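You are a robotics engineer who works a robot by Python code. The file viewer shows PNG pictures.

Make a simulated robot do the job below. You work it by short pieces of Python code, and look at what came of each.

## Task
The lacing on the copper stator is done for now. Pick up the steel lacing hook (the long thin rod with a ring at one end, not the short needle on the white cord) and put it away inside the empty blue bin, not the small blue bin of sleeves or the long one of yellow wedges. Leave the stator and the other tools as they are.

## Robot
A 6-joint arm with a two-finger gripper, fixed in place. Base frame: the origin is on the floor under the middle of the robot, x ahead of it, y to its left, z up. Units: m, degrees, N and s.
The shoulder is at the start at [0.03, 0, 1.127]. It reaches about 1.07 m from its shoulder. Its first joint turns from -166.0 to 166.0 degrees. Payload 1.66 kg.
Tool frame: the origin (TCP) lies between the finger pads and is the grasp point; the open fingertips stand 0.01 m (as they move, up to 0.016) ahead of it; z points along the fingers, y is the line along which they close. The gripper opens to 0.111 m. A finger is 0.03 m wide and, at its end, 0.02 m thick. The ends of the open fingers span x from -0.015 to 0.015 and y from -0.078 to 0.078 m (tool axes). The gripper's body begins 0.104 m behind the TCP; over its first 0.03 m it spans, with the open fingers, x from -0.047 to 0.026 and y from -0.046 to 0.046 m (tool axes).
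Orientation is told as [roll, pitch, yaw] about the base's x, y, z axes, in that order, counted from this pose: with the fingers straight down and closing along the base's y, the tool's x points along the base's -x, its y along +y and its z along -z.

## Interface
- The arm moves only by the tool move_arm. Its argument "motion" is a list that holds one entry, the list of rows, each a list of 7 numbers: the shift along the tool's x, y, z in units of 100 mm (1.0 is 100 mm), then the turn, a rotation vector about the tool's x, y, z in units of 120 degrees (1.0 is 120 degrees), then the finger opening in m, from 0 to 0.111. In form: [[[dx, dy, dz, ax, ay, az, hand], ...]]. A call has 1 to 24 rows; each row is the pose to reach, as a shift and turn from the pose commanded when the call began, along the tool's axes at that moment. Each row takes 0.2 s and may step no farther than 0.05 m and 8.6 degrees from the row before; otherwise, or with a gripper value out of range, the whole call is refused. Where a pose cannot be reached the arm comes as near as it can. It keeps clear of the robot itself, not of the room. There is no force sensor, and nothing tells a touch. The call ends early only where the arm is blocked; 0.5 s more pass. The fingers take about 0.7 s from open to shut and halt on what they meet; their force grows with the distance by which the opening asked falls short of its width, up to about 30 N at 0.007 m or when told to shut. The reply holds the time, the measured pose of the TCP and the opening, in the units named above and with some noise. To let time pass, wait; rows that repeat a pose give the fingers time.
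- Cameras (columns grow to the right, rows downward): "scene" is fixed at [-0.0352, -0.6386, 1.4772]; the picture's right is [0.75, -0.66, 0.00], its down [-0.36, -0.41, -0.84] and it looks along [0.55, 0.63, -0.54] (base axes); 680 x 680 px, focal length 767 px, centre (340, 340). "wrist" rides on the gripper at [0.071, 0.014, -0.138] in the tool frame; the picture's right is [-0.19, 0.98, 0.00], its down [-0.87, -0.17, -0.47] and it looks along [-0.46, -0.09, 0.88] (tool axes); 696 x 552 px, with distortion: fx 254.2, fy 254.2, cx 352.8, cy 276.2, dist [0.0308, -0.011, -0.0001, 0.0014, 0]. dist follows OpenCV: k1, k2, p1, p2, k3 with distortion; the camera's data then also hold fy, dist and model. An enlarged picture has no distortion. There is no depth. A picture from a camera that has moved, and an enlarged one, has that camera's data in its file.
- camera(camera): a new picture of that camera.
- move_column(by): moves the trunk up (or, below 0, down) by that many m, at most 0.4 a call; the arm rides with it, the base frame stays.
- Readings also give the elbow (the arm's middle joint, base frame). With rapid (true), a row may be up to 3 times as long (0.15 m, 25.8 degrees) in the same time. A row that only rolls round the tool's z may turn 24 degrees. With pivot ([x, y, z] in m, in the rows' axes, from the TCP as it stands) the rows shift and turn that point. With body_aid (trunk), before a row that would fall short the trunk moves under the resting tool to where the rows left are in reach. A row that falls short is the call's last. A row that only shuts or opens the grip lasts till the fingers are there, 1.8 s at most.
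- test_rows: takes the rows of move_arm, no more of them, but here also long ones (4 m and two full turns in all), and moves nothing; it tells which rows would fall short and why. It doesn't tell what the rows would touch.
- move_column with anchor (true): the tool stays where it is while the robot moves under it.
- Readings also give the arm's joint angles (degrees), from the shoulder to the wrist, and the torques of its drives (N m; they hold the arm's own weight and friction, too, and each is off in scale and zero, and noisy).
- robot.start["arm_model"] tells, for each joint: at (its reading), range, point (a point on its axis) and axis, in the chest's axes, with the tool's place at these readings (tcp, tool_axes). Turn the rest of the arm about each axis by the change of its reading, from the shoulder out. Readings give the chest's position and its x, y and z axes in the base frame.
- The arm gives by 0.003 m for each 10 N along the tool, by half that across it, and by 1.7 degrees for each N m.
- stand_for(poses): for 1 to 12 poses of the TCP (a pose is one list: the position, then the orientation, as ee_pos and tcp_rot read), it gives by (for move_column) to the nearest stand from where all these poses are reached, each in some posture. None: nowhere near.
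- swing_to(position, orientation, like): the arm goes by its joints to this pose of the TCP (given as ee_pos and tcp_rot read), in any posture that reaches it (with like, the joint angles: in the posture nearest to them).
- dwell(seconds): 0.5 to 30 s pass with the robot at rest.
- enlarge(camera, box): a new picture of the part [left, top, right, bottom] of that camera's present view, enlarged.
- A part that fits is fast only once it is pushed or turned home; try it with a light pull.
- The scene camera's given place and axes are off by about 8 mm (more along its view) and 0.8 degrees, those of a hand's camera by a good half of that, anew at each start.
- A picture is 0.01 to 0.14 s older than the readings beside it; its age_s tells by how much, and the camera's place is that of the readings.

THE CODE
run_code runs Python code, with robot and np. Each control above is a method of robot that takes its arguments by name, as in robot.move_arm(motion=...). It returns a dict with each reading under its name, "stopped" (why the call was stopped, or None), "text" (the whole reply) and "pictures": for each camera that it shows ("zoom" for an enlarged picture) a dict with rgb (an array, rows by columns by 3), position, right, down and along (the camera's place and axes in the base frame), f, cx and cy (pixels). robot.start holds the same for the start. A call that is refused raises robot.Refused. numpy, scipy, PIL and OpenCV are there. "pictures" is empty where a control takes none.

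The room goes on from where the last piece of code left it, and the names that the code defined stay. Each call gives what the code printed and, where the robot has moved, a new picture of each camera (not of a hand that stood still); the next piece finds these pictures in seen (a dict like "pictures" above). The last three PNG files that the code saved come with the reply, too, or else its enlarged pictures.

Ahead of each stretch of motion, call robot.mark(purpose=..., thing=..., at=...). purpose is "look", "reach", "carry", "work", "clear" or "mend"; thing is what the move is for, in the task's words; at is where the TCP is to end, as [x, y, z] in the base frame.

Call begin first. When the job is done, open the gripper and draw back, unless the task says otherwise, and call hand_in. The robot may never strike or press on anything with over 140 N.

Request:
begin()

```text
The code runs in /workdir/runs/start0.
clock: 0.0
ee_pos: [0.3316, 0.252, 1.1006]
tcp_rot: [0.0, 0.0, 0.1]
opening: 0.1111
joint angles: [-40.0, -2.8, 0.0, 116.0, 0.0, 90.0, 40.0]
joint torques: [0.46, -9.41, 0.09, -9.2, -0.04, -0.07, -0.08]
elbow: [0.0154, -0.0145, 1.5007]
trunk travel left (down, up): [-0.125, 0.465]
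chest position: [0.0004, 0.0004, 1.1277]
chest axes: [[1.0, -0.0002, 0.0], [0.0002, 1.0, 0.0], [0.0, 0.0, 1.0]]
at 0 s; pictures: scene, wrist
```

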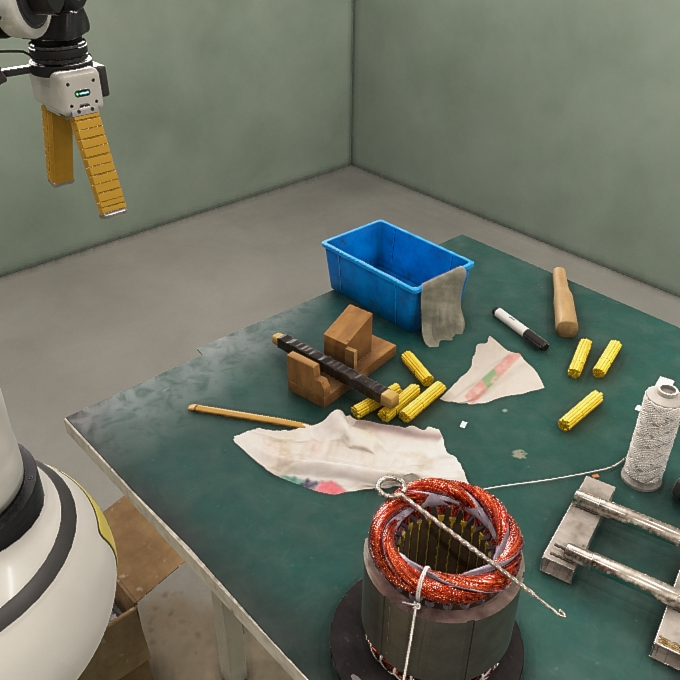

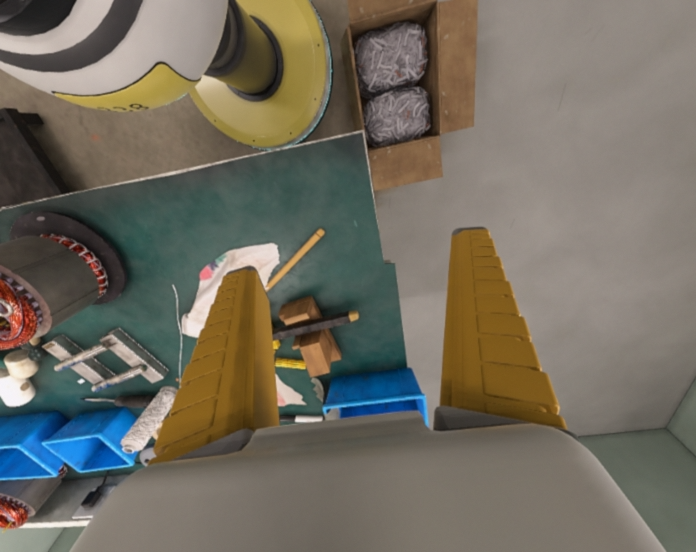

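```python
print(robot.start.keys())
print(robot.start['arm_model'])
for k,p in robot.start['pictures'].items():
    print(k,{a:b for a,b in p.items() if a!='rgb'})
from PIL import Image
r=robot.enlarge(camera='scene',box=[350,440,590,680]); Z1=r['pictures']['zoom']; print({a:b for a,b in Z1.items() if a!='rgb'}, Z1['rgb'].shape)
r=robot.enlarge(camera='scene',box=[300,190,500,390]); Z2=r['pictures']['zoom']
print(r['text'])
```

```text
dict_keys(['stopped', 'text', 'clock', 'ee_pos', 'tcp_rot', 'opening', 'joint angles', 'joint torques', 'elbow', 'trunk travel left (down, up)', 'chest position', 'chest axes', 'pictures', 'arm_model'])
{'at': [-39.96, -2.79, 0.0, 115.96, 0.0, 90.0, 39.97], 'range': [[-164.0, 164.0], [-52.0, 84.0], [0.0, 0.0], [28.0, 167.0], [-164.0, 164.0], [-115.0, 115.0], [-172.0, 172.0]], 'point': [[0.03, 0.0, -0.1675], [0.03, 0.0, 0.0], [0.0258, -0.0035, 0.1122], [0.0161, -0.0117, 0.374], [0.2542, 0.1879, 0.2226], [0.3309, 0.2521, 0.2226], [0.3309, 0.2521, 0.1576]], 'axis': [[0.0, 0.0, -1.0], [0.0, 0.0, 0.0], [0.0, 0.0, 0.0], [0.0, 0.0, 0.0], [0.7666, 0.6422, 0.0], [-0.6422, 0.7665, -0.0001], [0.0, 0.0, -1.0]], 'slides': [False, False, False, False, False, False, False], 'tcp': [0.3309, 0.2521, -0.0272], 'tool_axes': [[-1.0, 0.0002, 0.0], [0.0003, 1.0, 0.0], [0.0, 0.0, -1.0]]}
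scene {'position': array([-0.0352, -0.6386,  1.4772]), 'right': array([ 0.7503, -0.6611,  0.    ]), 'down': array([-0.3599, -0.4086, -0.8388]), 'along': array([ 0.5545,  0.6294, -0.5445]), 'f': 767.4, 'cx': 340.0, 'cy': 340.0, 'age_s': 0.105}
wrist {'position': array([0.2599, 0.2673, 1.2372]), 'right': array([0.1905, 0.9817, 0.0024]), 'down': array([ 0.8657, -0.1692,  0.471 ]), 'along': array([ 0.4628, -0.0878, -0.8821]), 'f': 254.2, 'cx': 352.8, 'cy': 276.2, 'fy': 254.2, 'dist': array([ 0.0308, -0.011 , -0.0001,  0.0014,  0.    ]), 'model': 'radial', 'age_s': 0.087}
{'position': array([-0.0352, -0.6386,  1.4772]), 'right': array([ 0.7503, -0.6611,  0.    ]), 'down': array([-0.3599, -0.4086, -0.8388]), 'along': array([ 0.5545,  0.6294, -0.5445]), 'f': 2174.3, 'cx': -28.3, 'cy': -283.3, 'age_s': 0.105} (680, 680, 3)
3.40 times; it has an f, cx and cy of its own
at 0 s; pictures: 002_zoom.png, 003_zoom.png
```

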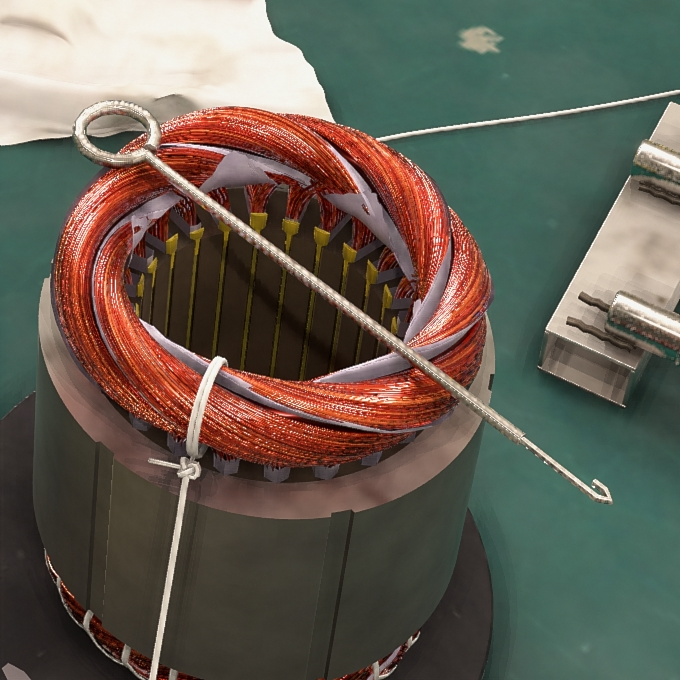

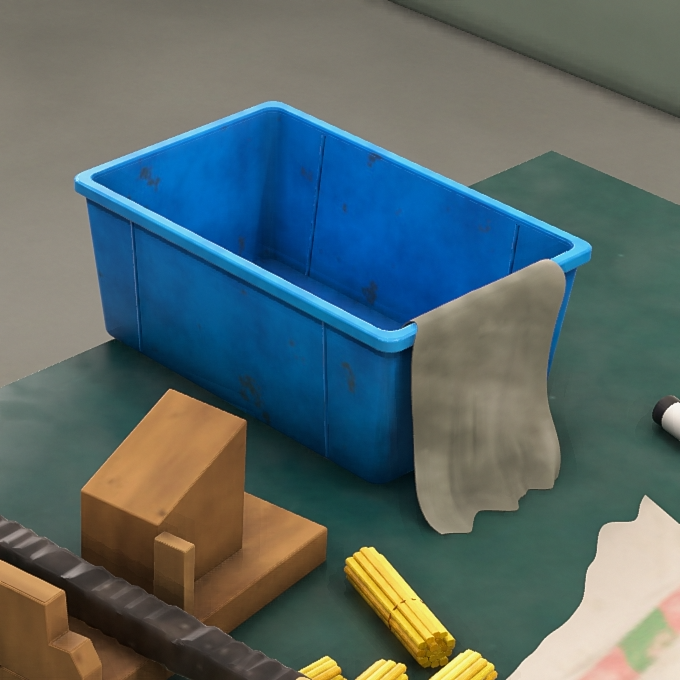

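```python
r=robot.enlarge(camera='wrist',box=[0,190,200,390]); Z3=r['pictures']['zoom']; print({a:b for a,b in Z3.items() if a!='rgb'}, Z3['rgb'].shape)
r=robot.enlarge(camera='wrist',box=[250,270,450,470]); Z4=r['pictures']['zoom']; print({a:b for a,b in Z4.items() if a!='rgb'}, Z4['rgb'].shape)
r=robot.enlarge(camera='wrist',box=[240,100,440,300]); Z5=r['pictures']['zoom']; print({a:b for a,b in Z5.items() if a!='rgb'}, Z5['rgb'].shape)
```

```text
{'position': array([0.2599, 0.2673, 1.2372]), 'right': array([0.1905, 0.9817, 0.0024]), 'down': array([ 0.8657, -0.1692,  0.471 ]), 'along': array([ 0.4628, -0.0878, -0.8821]), 'f': 705.7, 'cx': 1006.7, 'cy': 236.8, 'age_s': 0.087} (549, 696, 3)
{'position': array([0.2599, 0.2673, 1.2372]), 'right': array([0.1905, 0.9817, 0.0024]), 'down': array([ 0.8657, -0.1692,  0.471 ]), 'along': array([ 0.4628, -0.0878, -0.8821]), 'f': 706.9, 'cx': 356.0, 'cy': 17.2, 'age_s': 0.087} (549, 696, 3)
{'position': array([0.2599, 0.2673, 1.2372]), 'right': array([0.1905, 0.9817, 0.0024]), 'down': array([ 0.8657, -0.1692,  0.471 ]), 'along': array([ 0.4628, -0.0878, -0.8821]), 'f': 705.3, 'cx': 383.4, 'cy': 483.0, 'age_s': 0.087} (549, 696, 3)
at 0 s; pictures: 004_zoom.png, 005_zoom.png, 006_zoom.png
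```

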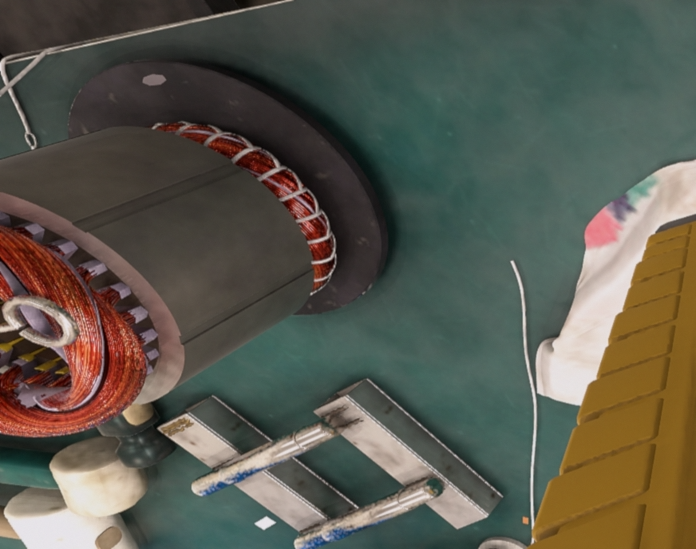

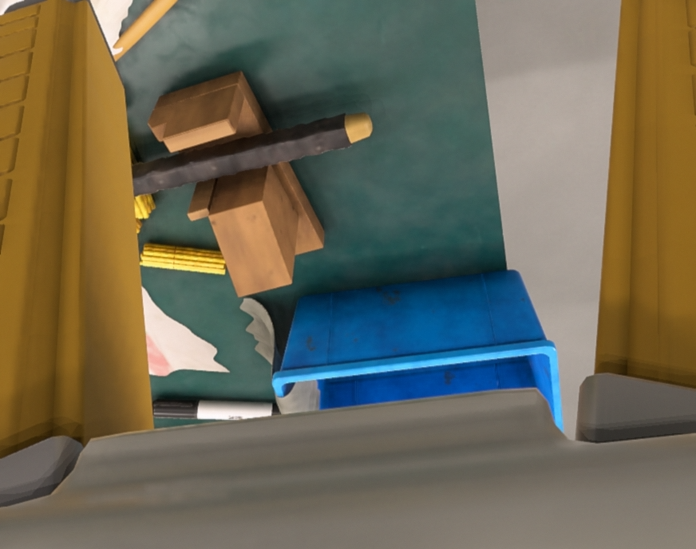

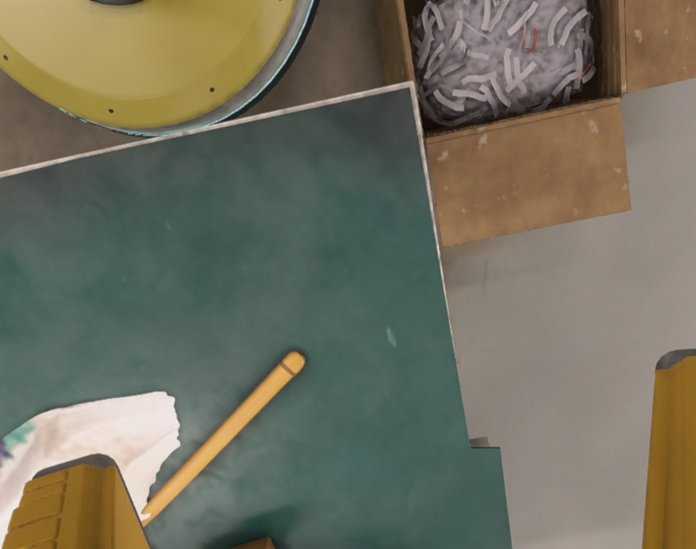

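```python
import cv2
S0=robot.start['pictures']['scene']; W0=robot.start['pictures']['wrist']
def ray(p,u,v):
    if 'dist' in p and p.get('dist') is not None:
        K=np.array([[p['f'],0,p['cx']],[0,p.get('fy',p['f']),p['cy']],[0,0,1.]])
        x,y=cv2.undistortPoints(np.array([[[u,v]]],float),K,np.array(p['dist']))[0,0]
    else:
        x,y=(u-p['cx'])/p['f'],(v-p['cy'])/p['f']
    d=np.array(p['along'])+x*np.array(p['right'])+y*np.array(p['down'])
    return np.array(p['position']),d/np.linalg.norm(d)
def tri(*obs):
    A=np.zeros((3,3));b=np.zeros(3);rs=[ray(*o) for o in obs]
    for o,d in rs:
        M=np.eye(3)-np.outer(d,d);A+=M;b+=M@o
    X=np.linalg.solve(A,b)
    return X.round(4),[round(float(np.linalg.norm(np.cross(X-o,d))),4) for o,d in rs]
def onz(p,u,v,z):
    o,d=ray(p,u,v);return (o+d*(z-o[2])/d[2]).round(4)
def proj(p,X):
    q=np.array(X)-p['position'];x=q@p['right']/(q@p['along']);y=q@p['down']/(q@p['along'])
    if 'dist' in p:
        k1,k2,p1,p2,k3=p['dist'];r2=x*x+y*y;s=1+k1*r2+k2*r2*r2
        x,y=x*s+2*p1*x*y+p2*(r2+2*x*x),y*s+p1*(r2+2*y*y)+2*p2*x*y
    return np.array([p['cx']+p['f']*x,p['cy']+p['f']*y])
print('ring',tri((Z1,117,132),(Z3,39,321)))
print('table corner',tri((S0,65,418),(Z5,413,83)))
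print('stick end',tri((S0,189,407),(Z5,299,355)))
print('bin rim near-left',tri((Z2,78,181),(Z4,553,345)))
print('bin rim near-right',tri((Z2,392,343),(Z4,275,377)))
print('bin bottom near-left',tri((Z2,110,338),(Z4,515,270)))
print('bin bottom near-right',tri((Z2,380,482),(Z4,298,297)))
print('black rod end',tri((S0,275,338),(Z4,368,126)))
print('cord end',tri((Z1,380,139),(Z3,513,262)))
```

```text
ring (array([ 0.3703, -0.2533,  0.9413]), [0.0016, 0.0016])
table corner (array([0.2484, 0.2885, 0.7684]), [0.0035, 0.0035])
stick end (array([0.3934, 0.1844, 0.775 ]), [0.0016, 0.0016])
bin rim near-left (array([0.774 , 0.3274, 0.867 ]), [0.0011, 0.0011])
bin rim near-right (array([0.7774, 0.0996, 0.8623]), [0.0019, 0.0019])
bin bottom near-left (array([0.786 , 0.3142, 0.7751]), [0.0014, 0.0014])
bin bottom near-right (array([0.787 , 0.1105, 0.7748]), [0.0015, 0.0015])
black rod end (array([0.5786, 0.2156, 0.8034]), [0.002, 0.002])
cord end (array([ 0.5223, -0.2105,  0.7574]), [0.0614, 0.0614])
at 0 s; pictures: none, as the robot has not moved
```

```python
for z in (0.935,0.941,0.947):
    print(z)
    for n,uv in dict(ringfar=(85,108),ring=(117,132),neck=(148,155),mid=(300,270),step=(523,439),tip=(610,499),
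                     wl=(53,255),wr=(490,300),wtop=(240,108),).items():
        print('  ',n,onz(Z1,*uv,z))
print('bin')
for n,uv in dict(nl=(76,181),fl=(273,101),fr=(592,247),nr=(392,343),inl=(92,177),ifl=(274,108),ifr=(575,246),inr=(392,331),rag1=(413,321),rag2=(549,259)).items():
    print(n,onz(Z2,*uv,0.865))
print('floor far left',onz(Z2,268,255,0.773))
r=robot.enlarge(camera='scene',box=[365,460,455,550]); Z6=r['pictures']['zoom']
r=robot.enlarge(camera='scene',box=[480,540,580,640]); Z7=r['pictures']['zoom']
r=robot.enlarge(camera='wrist',box=[0,270,70,340]); Z8=r['pictures']['zoom']
```

```text
0.935
   ringfar [ 0.3771 -0.2321  0.935 ]
   ring [ 0.3771 -0.2484  0.935 ]
   neck [ 0.3772 -0.2637  0.935 ]
   mid [ 0.377  -0.3341  0.935 ]
   step [ 0.3766 -0.4238  0.935 ]
   tip [ 0.3782 -0.4539  0.935 ]
   wl [ 0.3205 -0.2756  0.935 ]
   wr [ 0.4135 -0.3834  0.935 ]
   wtop [ 0.4188 -0.2688  0.935 ]
0.941
   ringfar [ 0.3725 -0.2366  0.941 ]
   ring [ 0.3726 -0.2527  0.941 ]
   neck [ 0.3727 -0.2678  0.941 ]
   mid [ 0.3724 -0.3375  0.941 ]
   step [ 0.372  -0.4262  0.941 ]
   tip [ 0.3736 -0.4559  0.941 ]
   wl [ 0.3166 -0.2797  0.941 ]
   wr [ 0.4085 -0.3862  0.941 ]
   wtop [ 0.4138 -0.2729  0.941 ]
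0.947
   ringfar [ 0.368  -0.2411  0.947 ]
   ring [ 0.368 -0.257  0.947]
   neck [ 0.3681 -0.272   0.947 ]
   mid [ 0.3679 -0.3409  0.947 ]
   step [ 0.3675 -0.4286  0.947 ]
   tip [ 0.3691 -0.458   0.947 ]
   wl [ 0.3126 -0.2837  0.947 ]
   wr [ 0.4036 -0.389   0.947 ]
   wtop [ 0.4087 -0.277   0.947 ]
bin
nl [0.7778 0.3328 0.865 ]
fl [0.9288 0.3378 0.865 ]
fr [0.9257 0.1002 0.865 ]
nr [0.777  0.0982 0.865 ]
inl [0.7874 0.3308 0.865 ]
ifl [0.9225 0.3306 0.865 ]
ifr [0.92   0.1066 0.865 ]
inr [0.7855 0.1064 0.865 ]
rag1 [0.8004 0.1066 0.865 ]
rag2 [0.8992 0.1059 0.865 ]
floor far left [0.9204 0.3296 0.773 ]
at 0 s; pictures: 007_zoom.png, 008_zoom.png, 009_zoom.png
```

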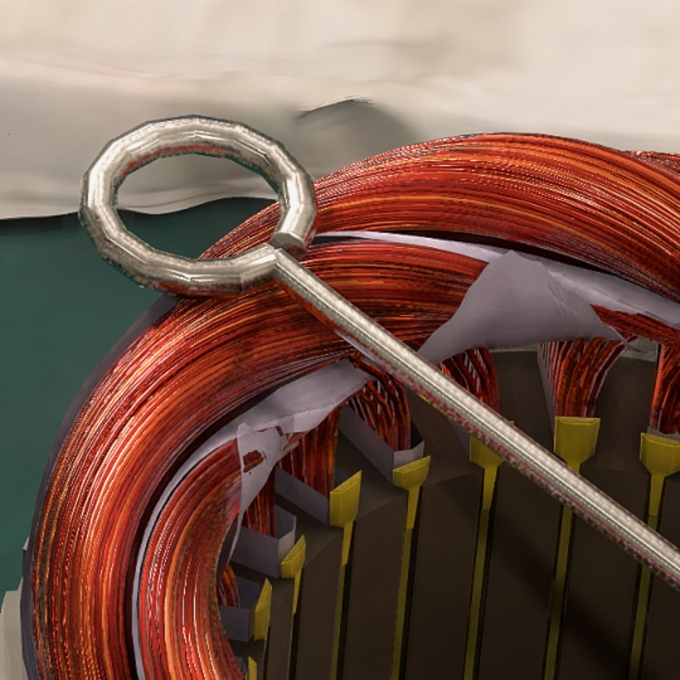

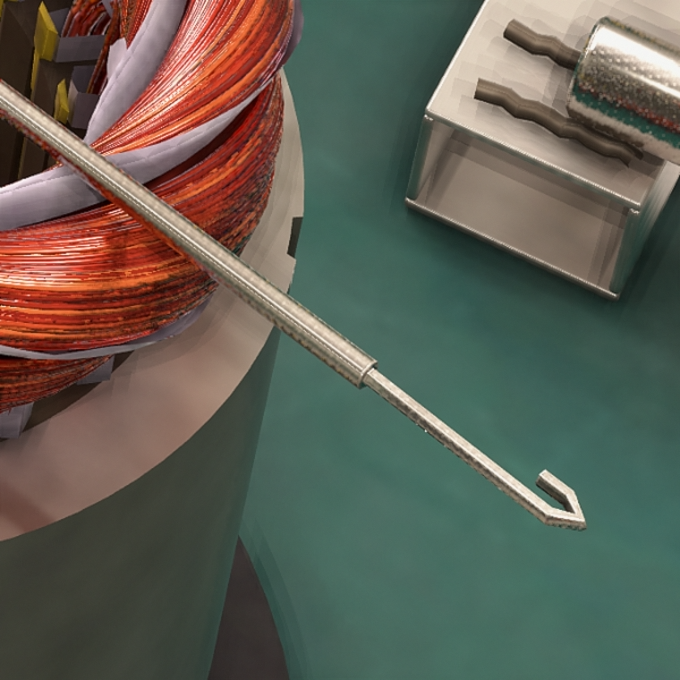

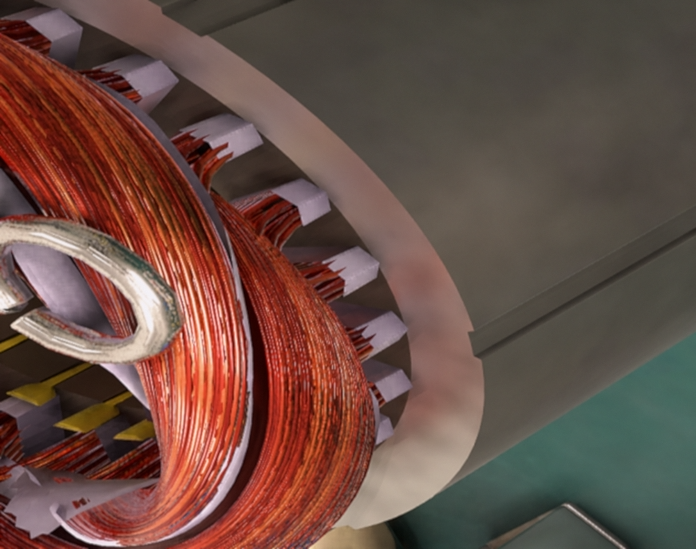

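```python
from scipy.spatial.transform import Rotation as Rot
R0=np.diag([-1.,1,-1])
def R_of(rpy): return Rot.from_euler('xyz',rpy,degrees=True).as_matrix()@R0
def rpy_of(R): return Rot.from_matrix(R@R0.T).as_euler('xyz',degrees=True)
def Rlean(yaw,lean,az):
    a=np.radians(az); ax=np.array([np.sin(a),-np.cos(a),0])  # tips the fingers toward azimuth az
    return Rot.from_rotvec(ax*np.radians(lean)).as_matrix()@R_of([0,0,yaw])
print(Rlean(-62,15,28)[:,2])
for lean in (0,5,8,10,12,14,16,20,25):
    R=Rlean(-62,lean,28)
    r=robot.stand_for(poses=[[0.845,0.225,0.79]+list(rpy_of(R))])
    print(lean,r['text'])
print(robot.stand_for(poses=[[0.372,-0.33,0.943,0,0,-90],[0.372,-0.33,1.05,0,0,-90]])['text'])
r=robot.enlarge(camera='scene',box=[0,40,200,240]); Z9=r['pictures']['zoom']
```

```text
[ 0.22852365  0.12150818 -0.96592583]
0 by: None
5 by: None
8 by: None
10 by: None
12 by: None
14 by: None
16 by: None
20 by: -0.1
25 by: -0.1
by: 0.0
at 0 s; pictures: scene, wrist, 020_zoom.png
```

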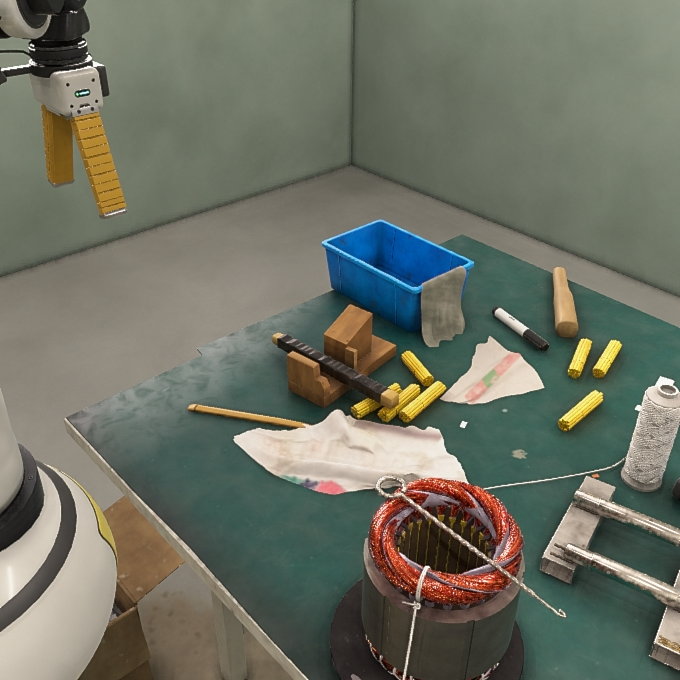

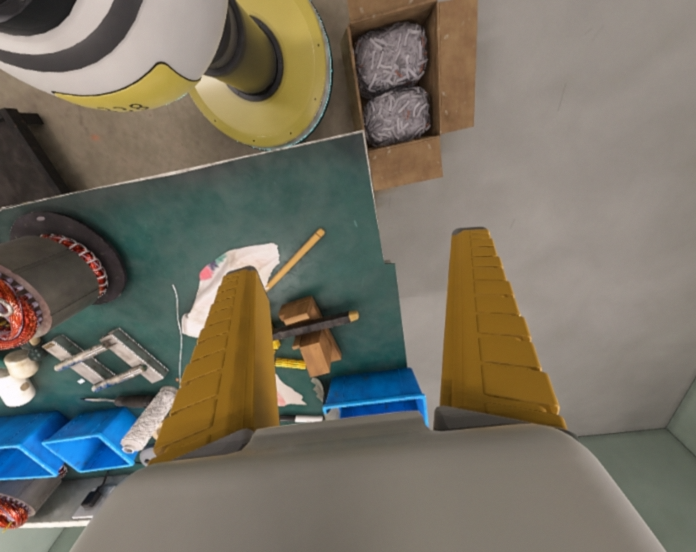

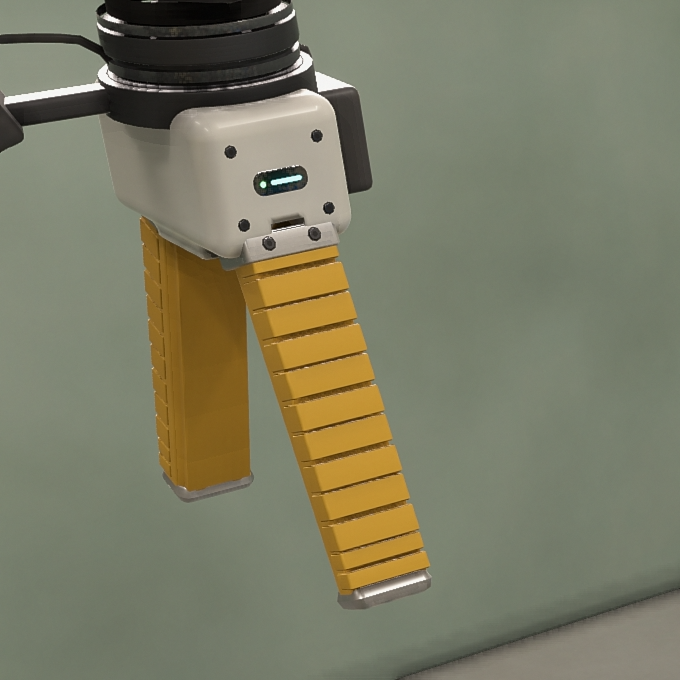

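```python
cur=dict(p=np.array(robot.start['ee_pos']),R=R_of(robot.start['tcp_rot']))
print(cur)
def row(p,R,g,p0=None,Rb=None):
    p0=cur['p'] if p0 is None else p0; Rb=cur['R'] if Rb is None else Rb
    d=Rb.T@(np.array(p)-p0)/0.1
    rv=Rot.from_matrix(Rb.T@R).as_rotvec(degrees=True)/120
    return [float(x) for x in (*d,*rv,g)]
for dz in (0,0.06,0.12):
  for lean in (10,14,18,22):
    R=Rlean(-62,lean,28)
    r=robot.test_rows(motion=[[row([0.845,0.225,0.95+dz],R,0.1),row([0.845,0.225,0.79+dz],R,0.1)]])
    print(dz,lean,r['text'])
print(r.keys())
```

```text
{'p': array([0.3316, 0.252 , 1.1006]), 'R': array([[-0.99999848, -0.00174533,  0.        ],
       [-0.00174533,  0.99999848,  0.        ],
       [ 0.        ,  0.        , -1.        ]])}
0 10 would fall short: row 2 (row 2: joint 2 at its end (1 is at the shoulder); short by 0.021 m and 0.0 degrees; the last pose is in reach with the trunk moved by -0.05 m; with body_aid the robot looks for a place from which the rows are in reach)
0 14 every row is in reach
0 18 every row is in reach
0 22 every row is in reach
0.06 10 every row is in reach
0.06 14 every row is in reach
0.06 18 every row is in reach
0.06 22 every row is in reach
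0.12 10 would fall short: row 1 (row 1: the arm is stretched; short by 0.008 m and 1.0 degrees; another posture of the arm reaches the last pose; with body_aid the robot looks for a place from which the rows are in reach)
0.12 14 every row is in reach
0.12 18 every row is in reach
0.12 22 every row is in reach
dict_keys(['stopped', 'text', 'every row is in reach', 'pictures'])
at 0 s; pictures: scene, wrist
```

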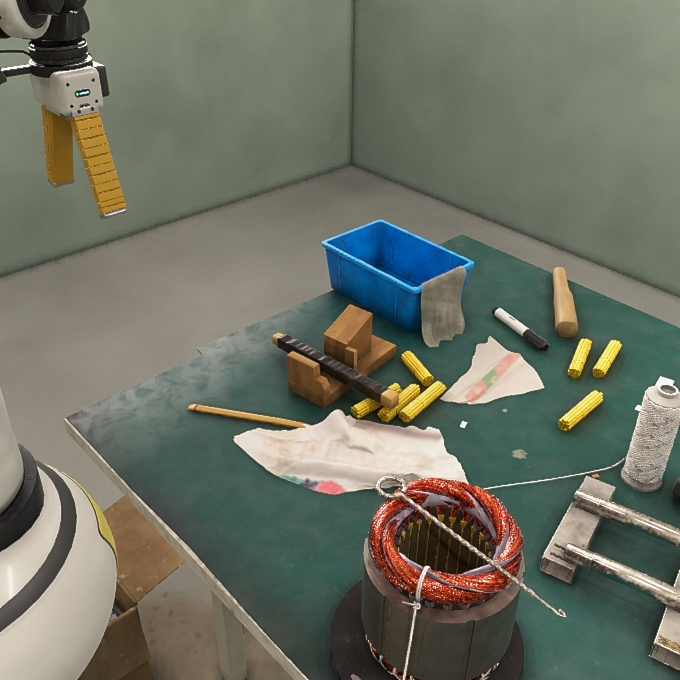

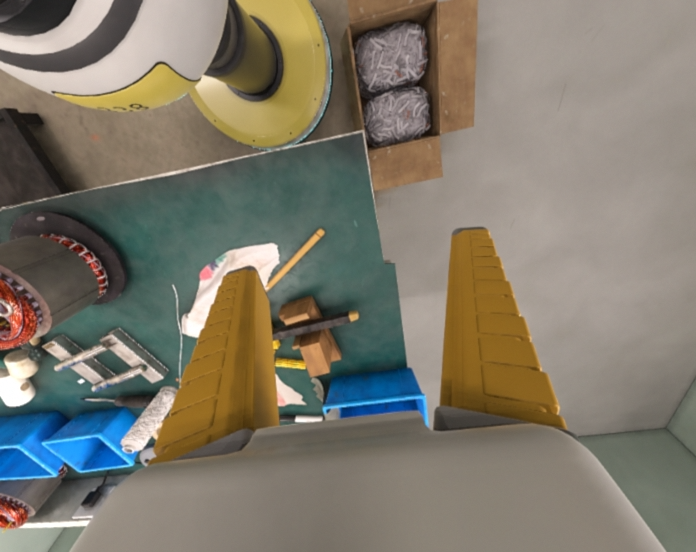

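```python
def to_tool(X,p,R): return R.T@(np.array(X)-p)
def on_toolx(pic,u,v,x,p,R):
    o,d=ray(pic,u,v); o=R.T@(o-p); d=R.T@d
    return (o+d*(x-o[0])/d[0]).round(4)
for n,uv in dict(Rin_tip=(452,236),Rout_tip=(490,233),Rin_mid=(446,320),Rout_mid=(524,320),Rin_base=(448,407),Rout_base=(566,428),
                 Lin_tip=(252,268),Lout_tip=(224,275),Lin_base=(250,430),Lout_base=(153,460)).items():
    print(n,on_toolx(W0,*uv,0.015,cur['p'],cur['R']))
# stator: fit circles on the picture
import matplotlib
img=Z1['rgb'].copy()
def circ(img,pic,c,r,col):
    pts=np.array([proj(pic,[c[0]+r*np.cos(t),c[1]+r*np.sin(t),c[2]]) for t in np.linspace(0,2*np.pi,90)])
    cv2.polylines(img,[pts.round().astype(np.int32)],False,col,1)
def fitc(pic,uvs,z):
    P=np.array([onz(pic,*uv,z)[:2] for uv in uvs]);A=np.c_[2*P,np.ones(len(P))];s=np.linalg.lstsq(A,(P**2).sum(1),rcond=None)[0]
    r=np.sqrt(s[2]+s[0]**2+s[1]**2);return s[:2].round(4),round(r,4),(np.linalg.norm(P-s[:2],axis=1)-r).round(4)
print('inner',fitc(Z1,[(124,272),(140,235),(180,205),(260,184),(330,195),(390,245),(413,295),(400,345),(340,377),(280,381),(210,365),(145,320)],0.925))
print('outer',fitc(Z1,[(53,255),(70,200),(170,120),(240,106),(320,118),(400,152),(460,220),(492,300),(465,390),(400,445),(290,466),(180,450),(90,370)],0.925))
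```

```text
Rin_tip [ 0.015   0.0604 -0.0017]
Rout_tip [ 0.015   0.0781 -0.007 ]
Rin_mid [ 0.015   0.0354 -0.07  ]
Rout_mid [ 0.015   0.0564 -0.0751]
Rin_base [ 0.015   0.0263 -0.0993]
Rout_base [ 0.015   0.0464 -0.1061]
Lin_tip [ 0.015  -0.059   0.0053]
Lout_tip [ 0.015  -0.0759  0.0021]
Lin_base [ 0.015  -0.0212 -0.0989]
Lout_base [ 0.015  -0.0437 -0.1031]
Traceback (most recent call last):
  File "code7", line 9, in <module>
    import matplotlib
ModuleNotFoundError: No module named 'matplotlib'
at 0 s; pictures: none, as the robot has not moved
```

```python
def fitc(pic,uvs,z):
    P=np.array([onz(pic,*uv,z)[:2] for uv in uvs]);A=np.c_[2*P,np.ones(len(P))];s=np.linalg.lstsq(A,(P**2).sum(1),rcond=None)[0]
    r=np.sqrt(s[2]+s[0]**2+s[1]**2);return s[:2].round(4),round(r,4),(np.linalg.norm(P-s[:2],axis=1)-r).round(4)
print('inner',fitc(Z1,[(124,272),(140,235),(180,205),(260,184),(330,195),(390,245),(413,295),(400,345),(340,377),(280,381),(210,365),(145,320)],0.925))
print('outer',fitc(Z1,[(53,255),(70,200),(170,120),(240,106),(320,118),(400,152),(460,220),(492,300),(465,390),(400,445),(290,466),(180,450),(90,370)],0.925))
# other things on the way
print('spool top',tri((S0,666,385),(W0,168,392)))
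print('block top',tri((Z2,170,390),(Z4,291,284)))
```

```text
inner (array([ 0.3743, -0.3244]), np.float64(0.0454), array([ 0.0033,  0.0011, -0.0022, -0.002 ,  0.0003, -0.0005,  0.0015,
        0.0025, -0.0008, -0.0027, -0.0022,  0.0011]))
outer (array([ 0.3762, -0.322 ]), np.float64(0.0762), array([-0.0038, -0.0031,  0.0013,  0.0036,  0.0021,  0.0012, -0.0039,
       -0.0028, -0.0013,  0.0013,  0.002 ,  0.0044, -0.0018]))
spool top (array([ 0.7671, -0.3115,  0.8437]), [0.0616, 0.0616])
block top (array([0.6706, 0.1386, 0.8624]), [0.0, 0.0])
at 0 s; pictures: none, as the robot has not moved
```

```python
for uv in [(100,109),(130,112),(160,107),(190,90),(60,100)]:
    print(uv,[onz(W0,*uv,z) for z in (0.77,0.85)])
print([onz(W0,*uv,0.768) for uv in [(0,207),(130,180),(250,154),(362,131)]])
from scipy.spatial.transform import Slerp
def ease(n):
    t=np.arange(1,n+1)/n; return t*t*(3-2*t)
def path_rows(P,Rs,G,p0=None,Rb=None):
    rows=[row(p,R,g,p0,Rb) for p,R,g in zip(P,Rs,G)]
    pp=np.vstack([cur['p'] if p0 is None else p0,P]); RR=[cur['R'] if Rb is None else Rb]+list(Rs)
    print('rows',len(rows),'max step',np.linalg.norm(np.diff(pp,axis=0),axis=1).max().round(4),'max turn',round(max(np.degrees(Rot.from_matrix(a.T@b).magnitude()) for a,b in zip(RR,RR[1:])),2))
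    return rows
def line(p1,R1,g0,g1,n,p0=None,Rb=None):
    p0=cur['p'] if p0 is None else p0; Rb=cur['R'] if Rb is None else Rb
    s=ease(n); sl=Slerp([0,1],Rot.from_matrix([Rb,R1]))
    return path_rows([p0+(np.array(p1)-p0)*k for k in s],[sl(k).as_matrix() for k in s],[g0+(g1-g0)*k for k in s],p0,Rb)
rows=line([0.372,-0.326,1.07],R_of([0,0,-90]),0.111,0.03,19)
print(robot.test_rows(motion=[rows])['text'])
```

```text
(100, 109) [array([ 0.149 , -0.1017,  0.77  ]), array([ 0.168 , -0.0385,  0.85  ])]
(130, 112) [array([ 0.161 , -0.0593,  0.77  ]), array([ 0.178 , -0.0034,  0.85  ])]
(160, 107) [array([ 0.1637, -0.011 ,  0.77  ]), array([0.1801, 0.0366, 0.85  ])]
(190, 90) [array([0.1527, 0.0437, 0.77  ]), array([0.171, 0.082, 0.85 ])]
(60, 100) [array([ 0.1269, -0.1537,  0.77  ]), array([ 0.1497, -0.0816,  0.85  ])]
[array([ 0.2458, -0.3765,  0.768 ]), array([ 0.2493, -0.1191,  0.768 ]), array([0.2489, 0.0974, 0.768 ]), array([0.2515, 0.2848, 0.768 ])]
rows 19 max step 0.0458 max turn 7.11
every row is in reach
at 0 s; pictures: scene, wrist
```

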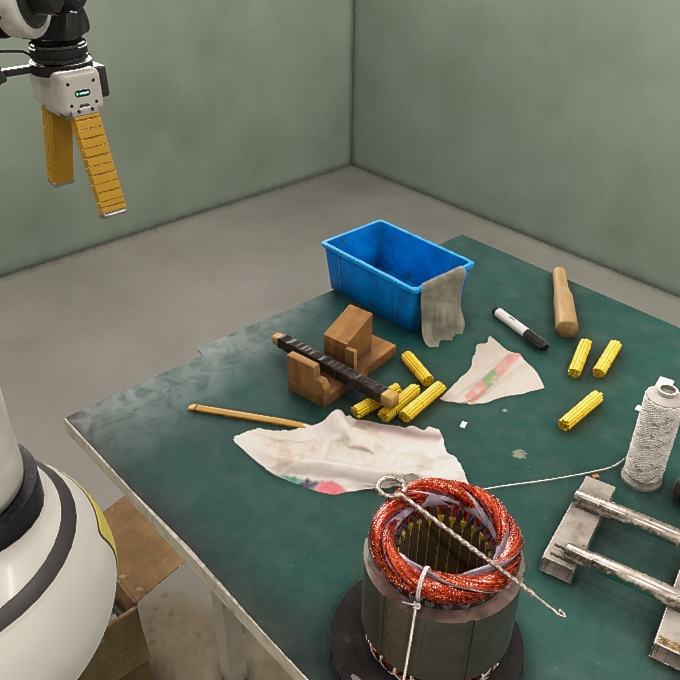

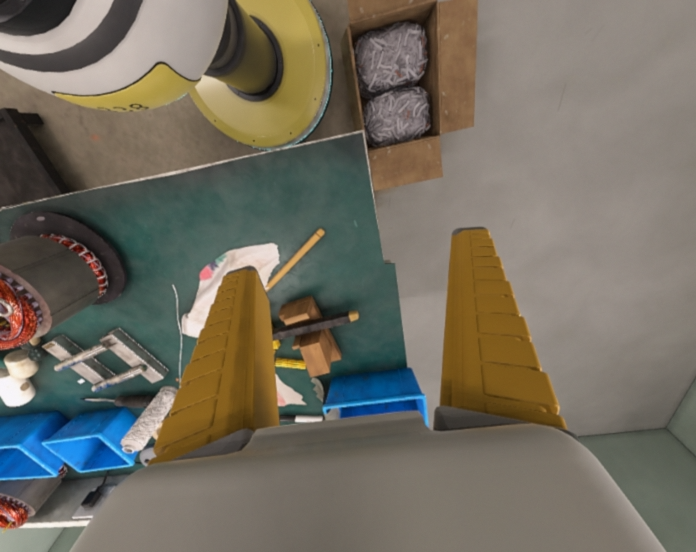

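```python
def upd(r):
    print(r['text'])
    return r
robot.mark(purpose='reach',thing='steel lacing hook',at=[0.372,-0.326,0.945])
r=upd(robot.move_arm(motion=[rows]))
cur['p']=np.array([0.372,-0.326,1.07]); cur['R']=R_of([0,0,-90])
WA=robot.camera(camera='wrist')['pictures']['wrist']
r=robot.enlarge(camera='wrist',box=[240,140,460,380]); ZA=r['pictures']['zoom']
print({a:b for a,b in ZA.items() if a!='rgb'}, ZA['rgb'].shape)
```

```text
clock: 4.3
ee_pos: [0.3697, -0.3259, 1.0689]
tcp_rot: [-0.2, 0.0, -90.1]
opening: 0.0306
joint angles: [43.8, 11.4, 0.0, 120.5, 0.0, 90.1, 46.3]
joint torques: [0.79, -14.05, 0.32, -9.45, 0.08, -0.06, -0.17]
elbow: [0.0838, -0.0502, 1.495]
joints allow a turn about the tool's z of: [120.0, -210.0]
trunk travel left (down, up): [-0.125, 0.465]
chest position: [0.0006, 0.0002, 1.1277]
chest axes: [[1.0, 0.0, -0.0002], [0.0, 1.0, 0.0002], [0.0002, -0.0002, 1.0]]
{'position': array([ 0.3857, -0.2537,  1.2071]), 'right': array([ 0.9816, -0.191 , -0.0018]), 'down': array([-0.1675, -0.8654,  0.4722]), 'along': array([-0.0918, -0.4632, -0.8815]), 'f': 585.5, 'cx': 354.7, 'cy': 311.1, 'age_s': 0.084} (549, 696, 3)
at 4 s; pictures: scene, wrist, 039_zoom.png
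```

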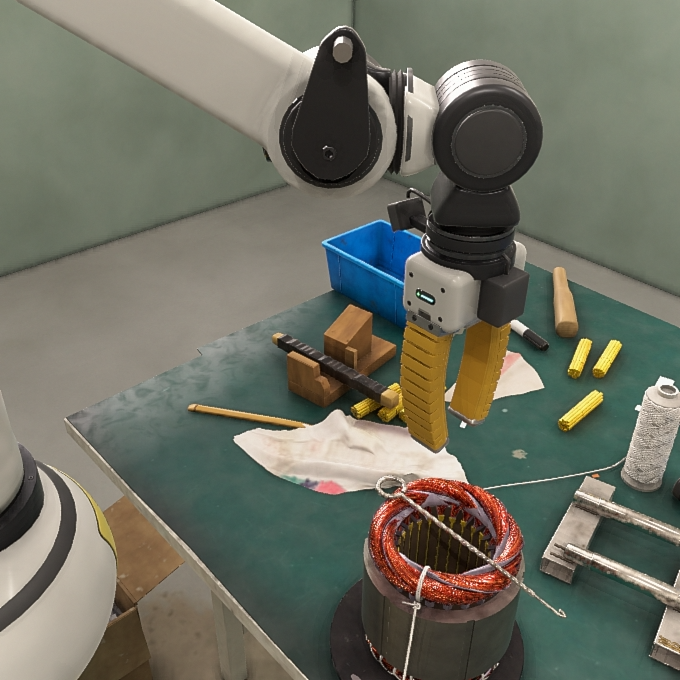

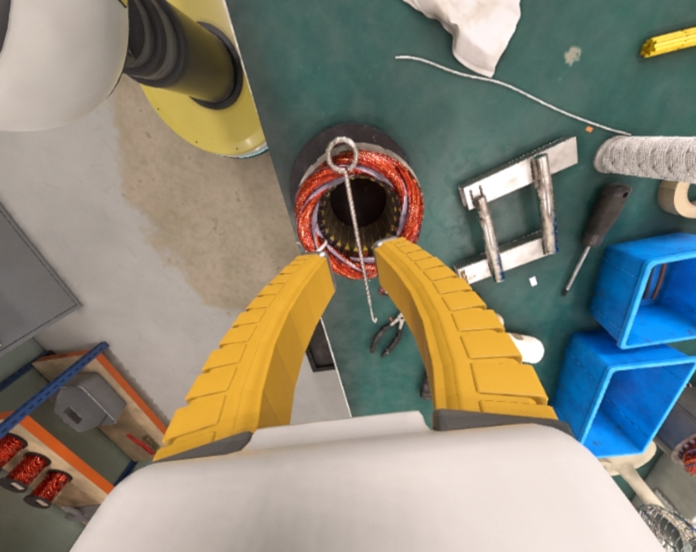

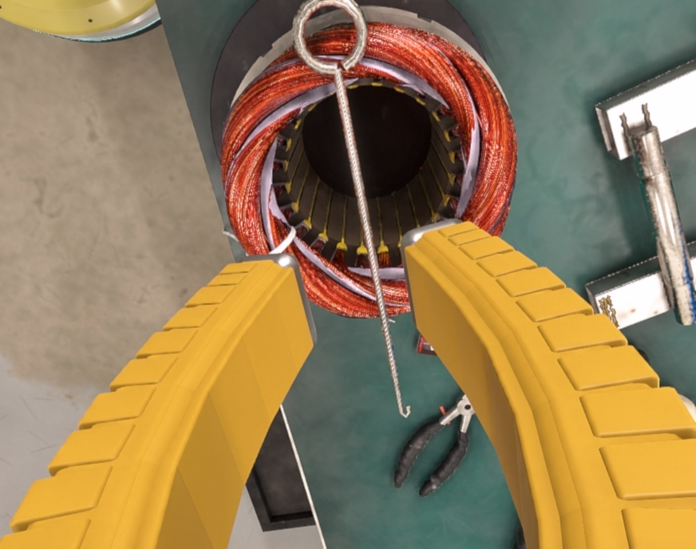

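```python
pA=np.array([0.3697,-0.3259,1.0689]);RA=R_of([-0.2,0,-90.1])
r=robot.enlarge(camera='wrist',box=[300,125,400,225]); ZB=r['pictures']['zoom']
r=robot.enlarge(camera='wrist',box=[320,240,420,340]); ZC=r['pictures']['zoom']
r=robot.enlarge(camera='scene',box=[370,290,550,470]); ZD=r['pictures']['zoom']
print('ring',tri((Z1,117,132),(ZA,330,35)))
print('neck',tri((Z1,148,155),(ZA,338,69)))
print('tip',tri((Z7,585,526),(ZA,405,417)))
for n,uv in dict(Rin_tip=(404,242),Rout_tip=(462,223),Rin2=(470,345),Rout2=(600,320),Rin3=(530,420),Rout3=(665,385),
                 Lin_tip=(294,260),Lout_tip=(228,263),Lin2=(200,410),Lout2=(112,380)).items():
    print(n,on_toolx(ZA,*uv,0.015,pA,RA))
for n,uv in dict(a=(415,243),b=(470,285),c=(503,320),d=(532,365),e=(556,418),f=(295,260),g=(240,315),h=(195,380),i=(165,435)).items():
    print(n,on_toolx(WA,*uv,0.015,pA,RA))
```

```text
ring (array([ 0.3699, -0.2614,  0.9485]), [0.0045, 0.0045])
neck (array([ 0.3707, -0.2749,  0.9473]), [0.004, 0.004])
tip (array([ 0.3715, -0.4599,  0.9464]), [0.0025, 0.0025])
Rin_tip [0.015  0.0176 0.004 ]
Rout_tip [0.015  0.0336 0.01  ]
Rin2 [ 0.015   0.0253 -0.0495]
Rout2 [ 0.015   0.0484 -0.0483]
Rin3 [ 0.015   0.0301 -0.0716]
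Rout3 [ 0.015   0.0504 -0.0684]
Lin_tip [ 0.015  -0.0118  0.0052]
Lout_tip [ 0.015  -0.0313  0.0118]
Lin2 [ 0.015  -0.023  -0.0562]
Lout2 [ 0.015  -0.0451 -0.041 ]
a [ 0.015   0.0404 -0.0023]
b [ 0.015   0.0505 -0.0529]
c [ 0.015   0.0516 -0.0747]
d [ 0.015   0.0497 -0.0922]
e [ 0.015   0.0464 -0.1054]
f [ 0.015  -0.0317  0.0047]
g [ 0.015  -0.0459 -0.0475]
h [ 0.015  -0.047  -0.0814]
i [ 0.015  -0.045  -0.0987]
at 4 s; pictures: 041_zoom.png, 042_zoom.png, 043_zoom.png
```

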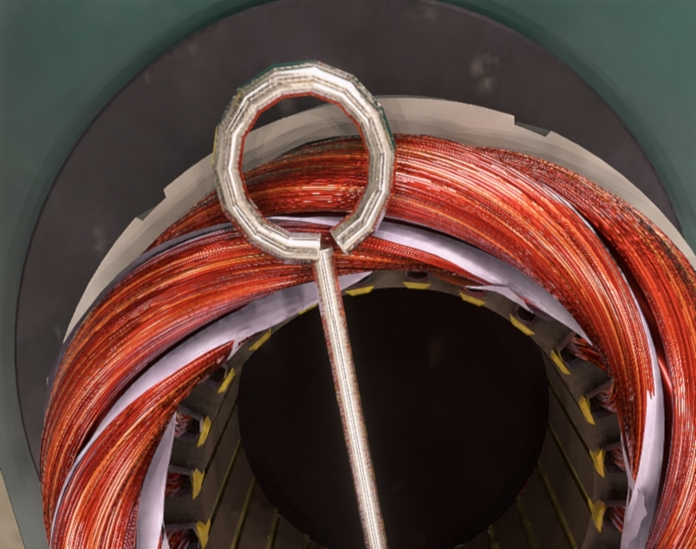

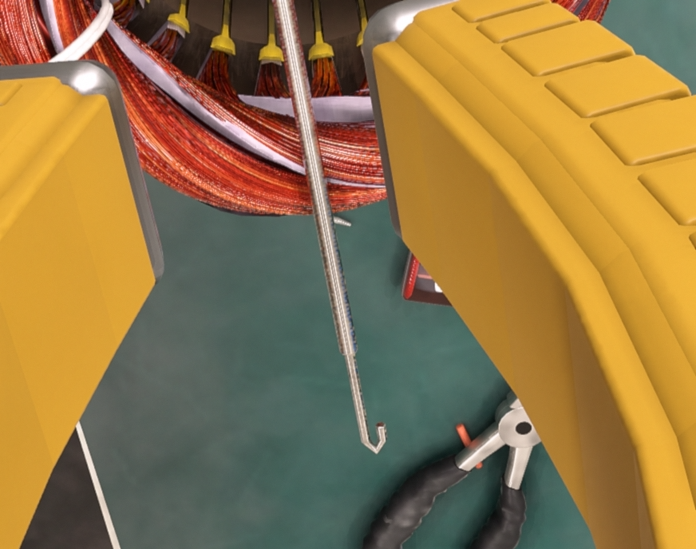

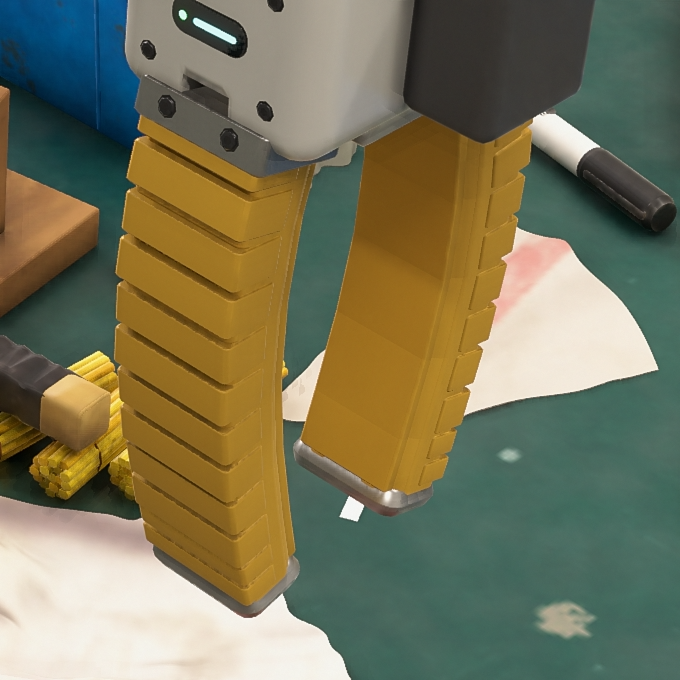

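```python
r=upd(robot.move_column(by=-0.07))
cur['p']=cur['p']+np.array([0,0,-0.07])
r=robot.camera(camera='wrist'); WB=r['pictures']['wrist']; print(r['text'])
r=robot.enlarge(camera='wrist',box=[260,130,460,400]); ZE=r['pictures']['zoom']
print({a:b for a,b in ZE.items() if a!='rgb'}, ZE['rgb'].shape)
r=robot.enlarge(camera='scene',box=[365,440,525,600]); ZF=r['pictures']['zoom']
```

```text
clock: 5.7
ee_pos: [0.3697, -0.3256, 0.9996]
tcp_rot: [-0.2, 0.0, -90.4]
opening: 0.0306
joint angles: [43.7, 11.4, 0.0, 120.4, 0.0, 90.1, 46.6]
joint torques: [0.64, -13.15, -0.33, -8.9, 0.03, -0.09, -0.08]
elbow: [0.0826, -0.0499, 1.4259]
trunk travel left (down, up): [-0.055, 0.535]
chest position: [-0.0011, -0.0003, 1.0579]
chest axes: [[1.0, 0.0, 0.0], [0.0, 1.0, 0.0], [0.0, 0.0, 1.0]]
taken
{'position': array([ 0.3856, -0.2548,  1.1377]), 'right': array([ 0.9807, -0.1952, -0.0013]), 'down': array([-0.1715, -0.865 ,  0.4715]), 'along': array([-0.0931, -0.4621, -0.8819]), 'f': 521.0, 'cx': 333.7, 'cy': 296.9, 'age_s': 0.093} (549, 696, 3)
at 6 s; pictures: scene, wrist, 046_zoom.png, 047_zoom.png
```

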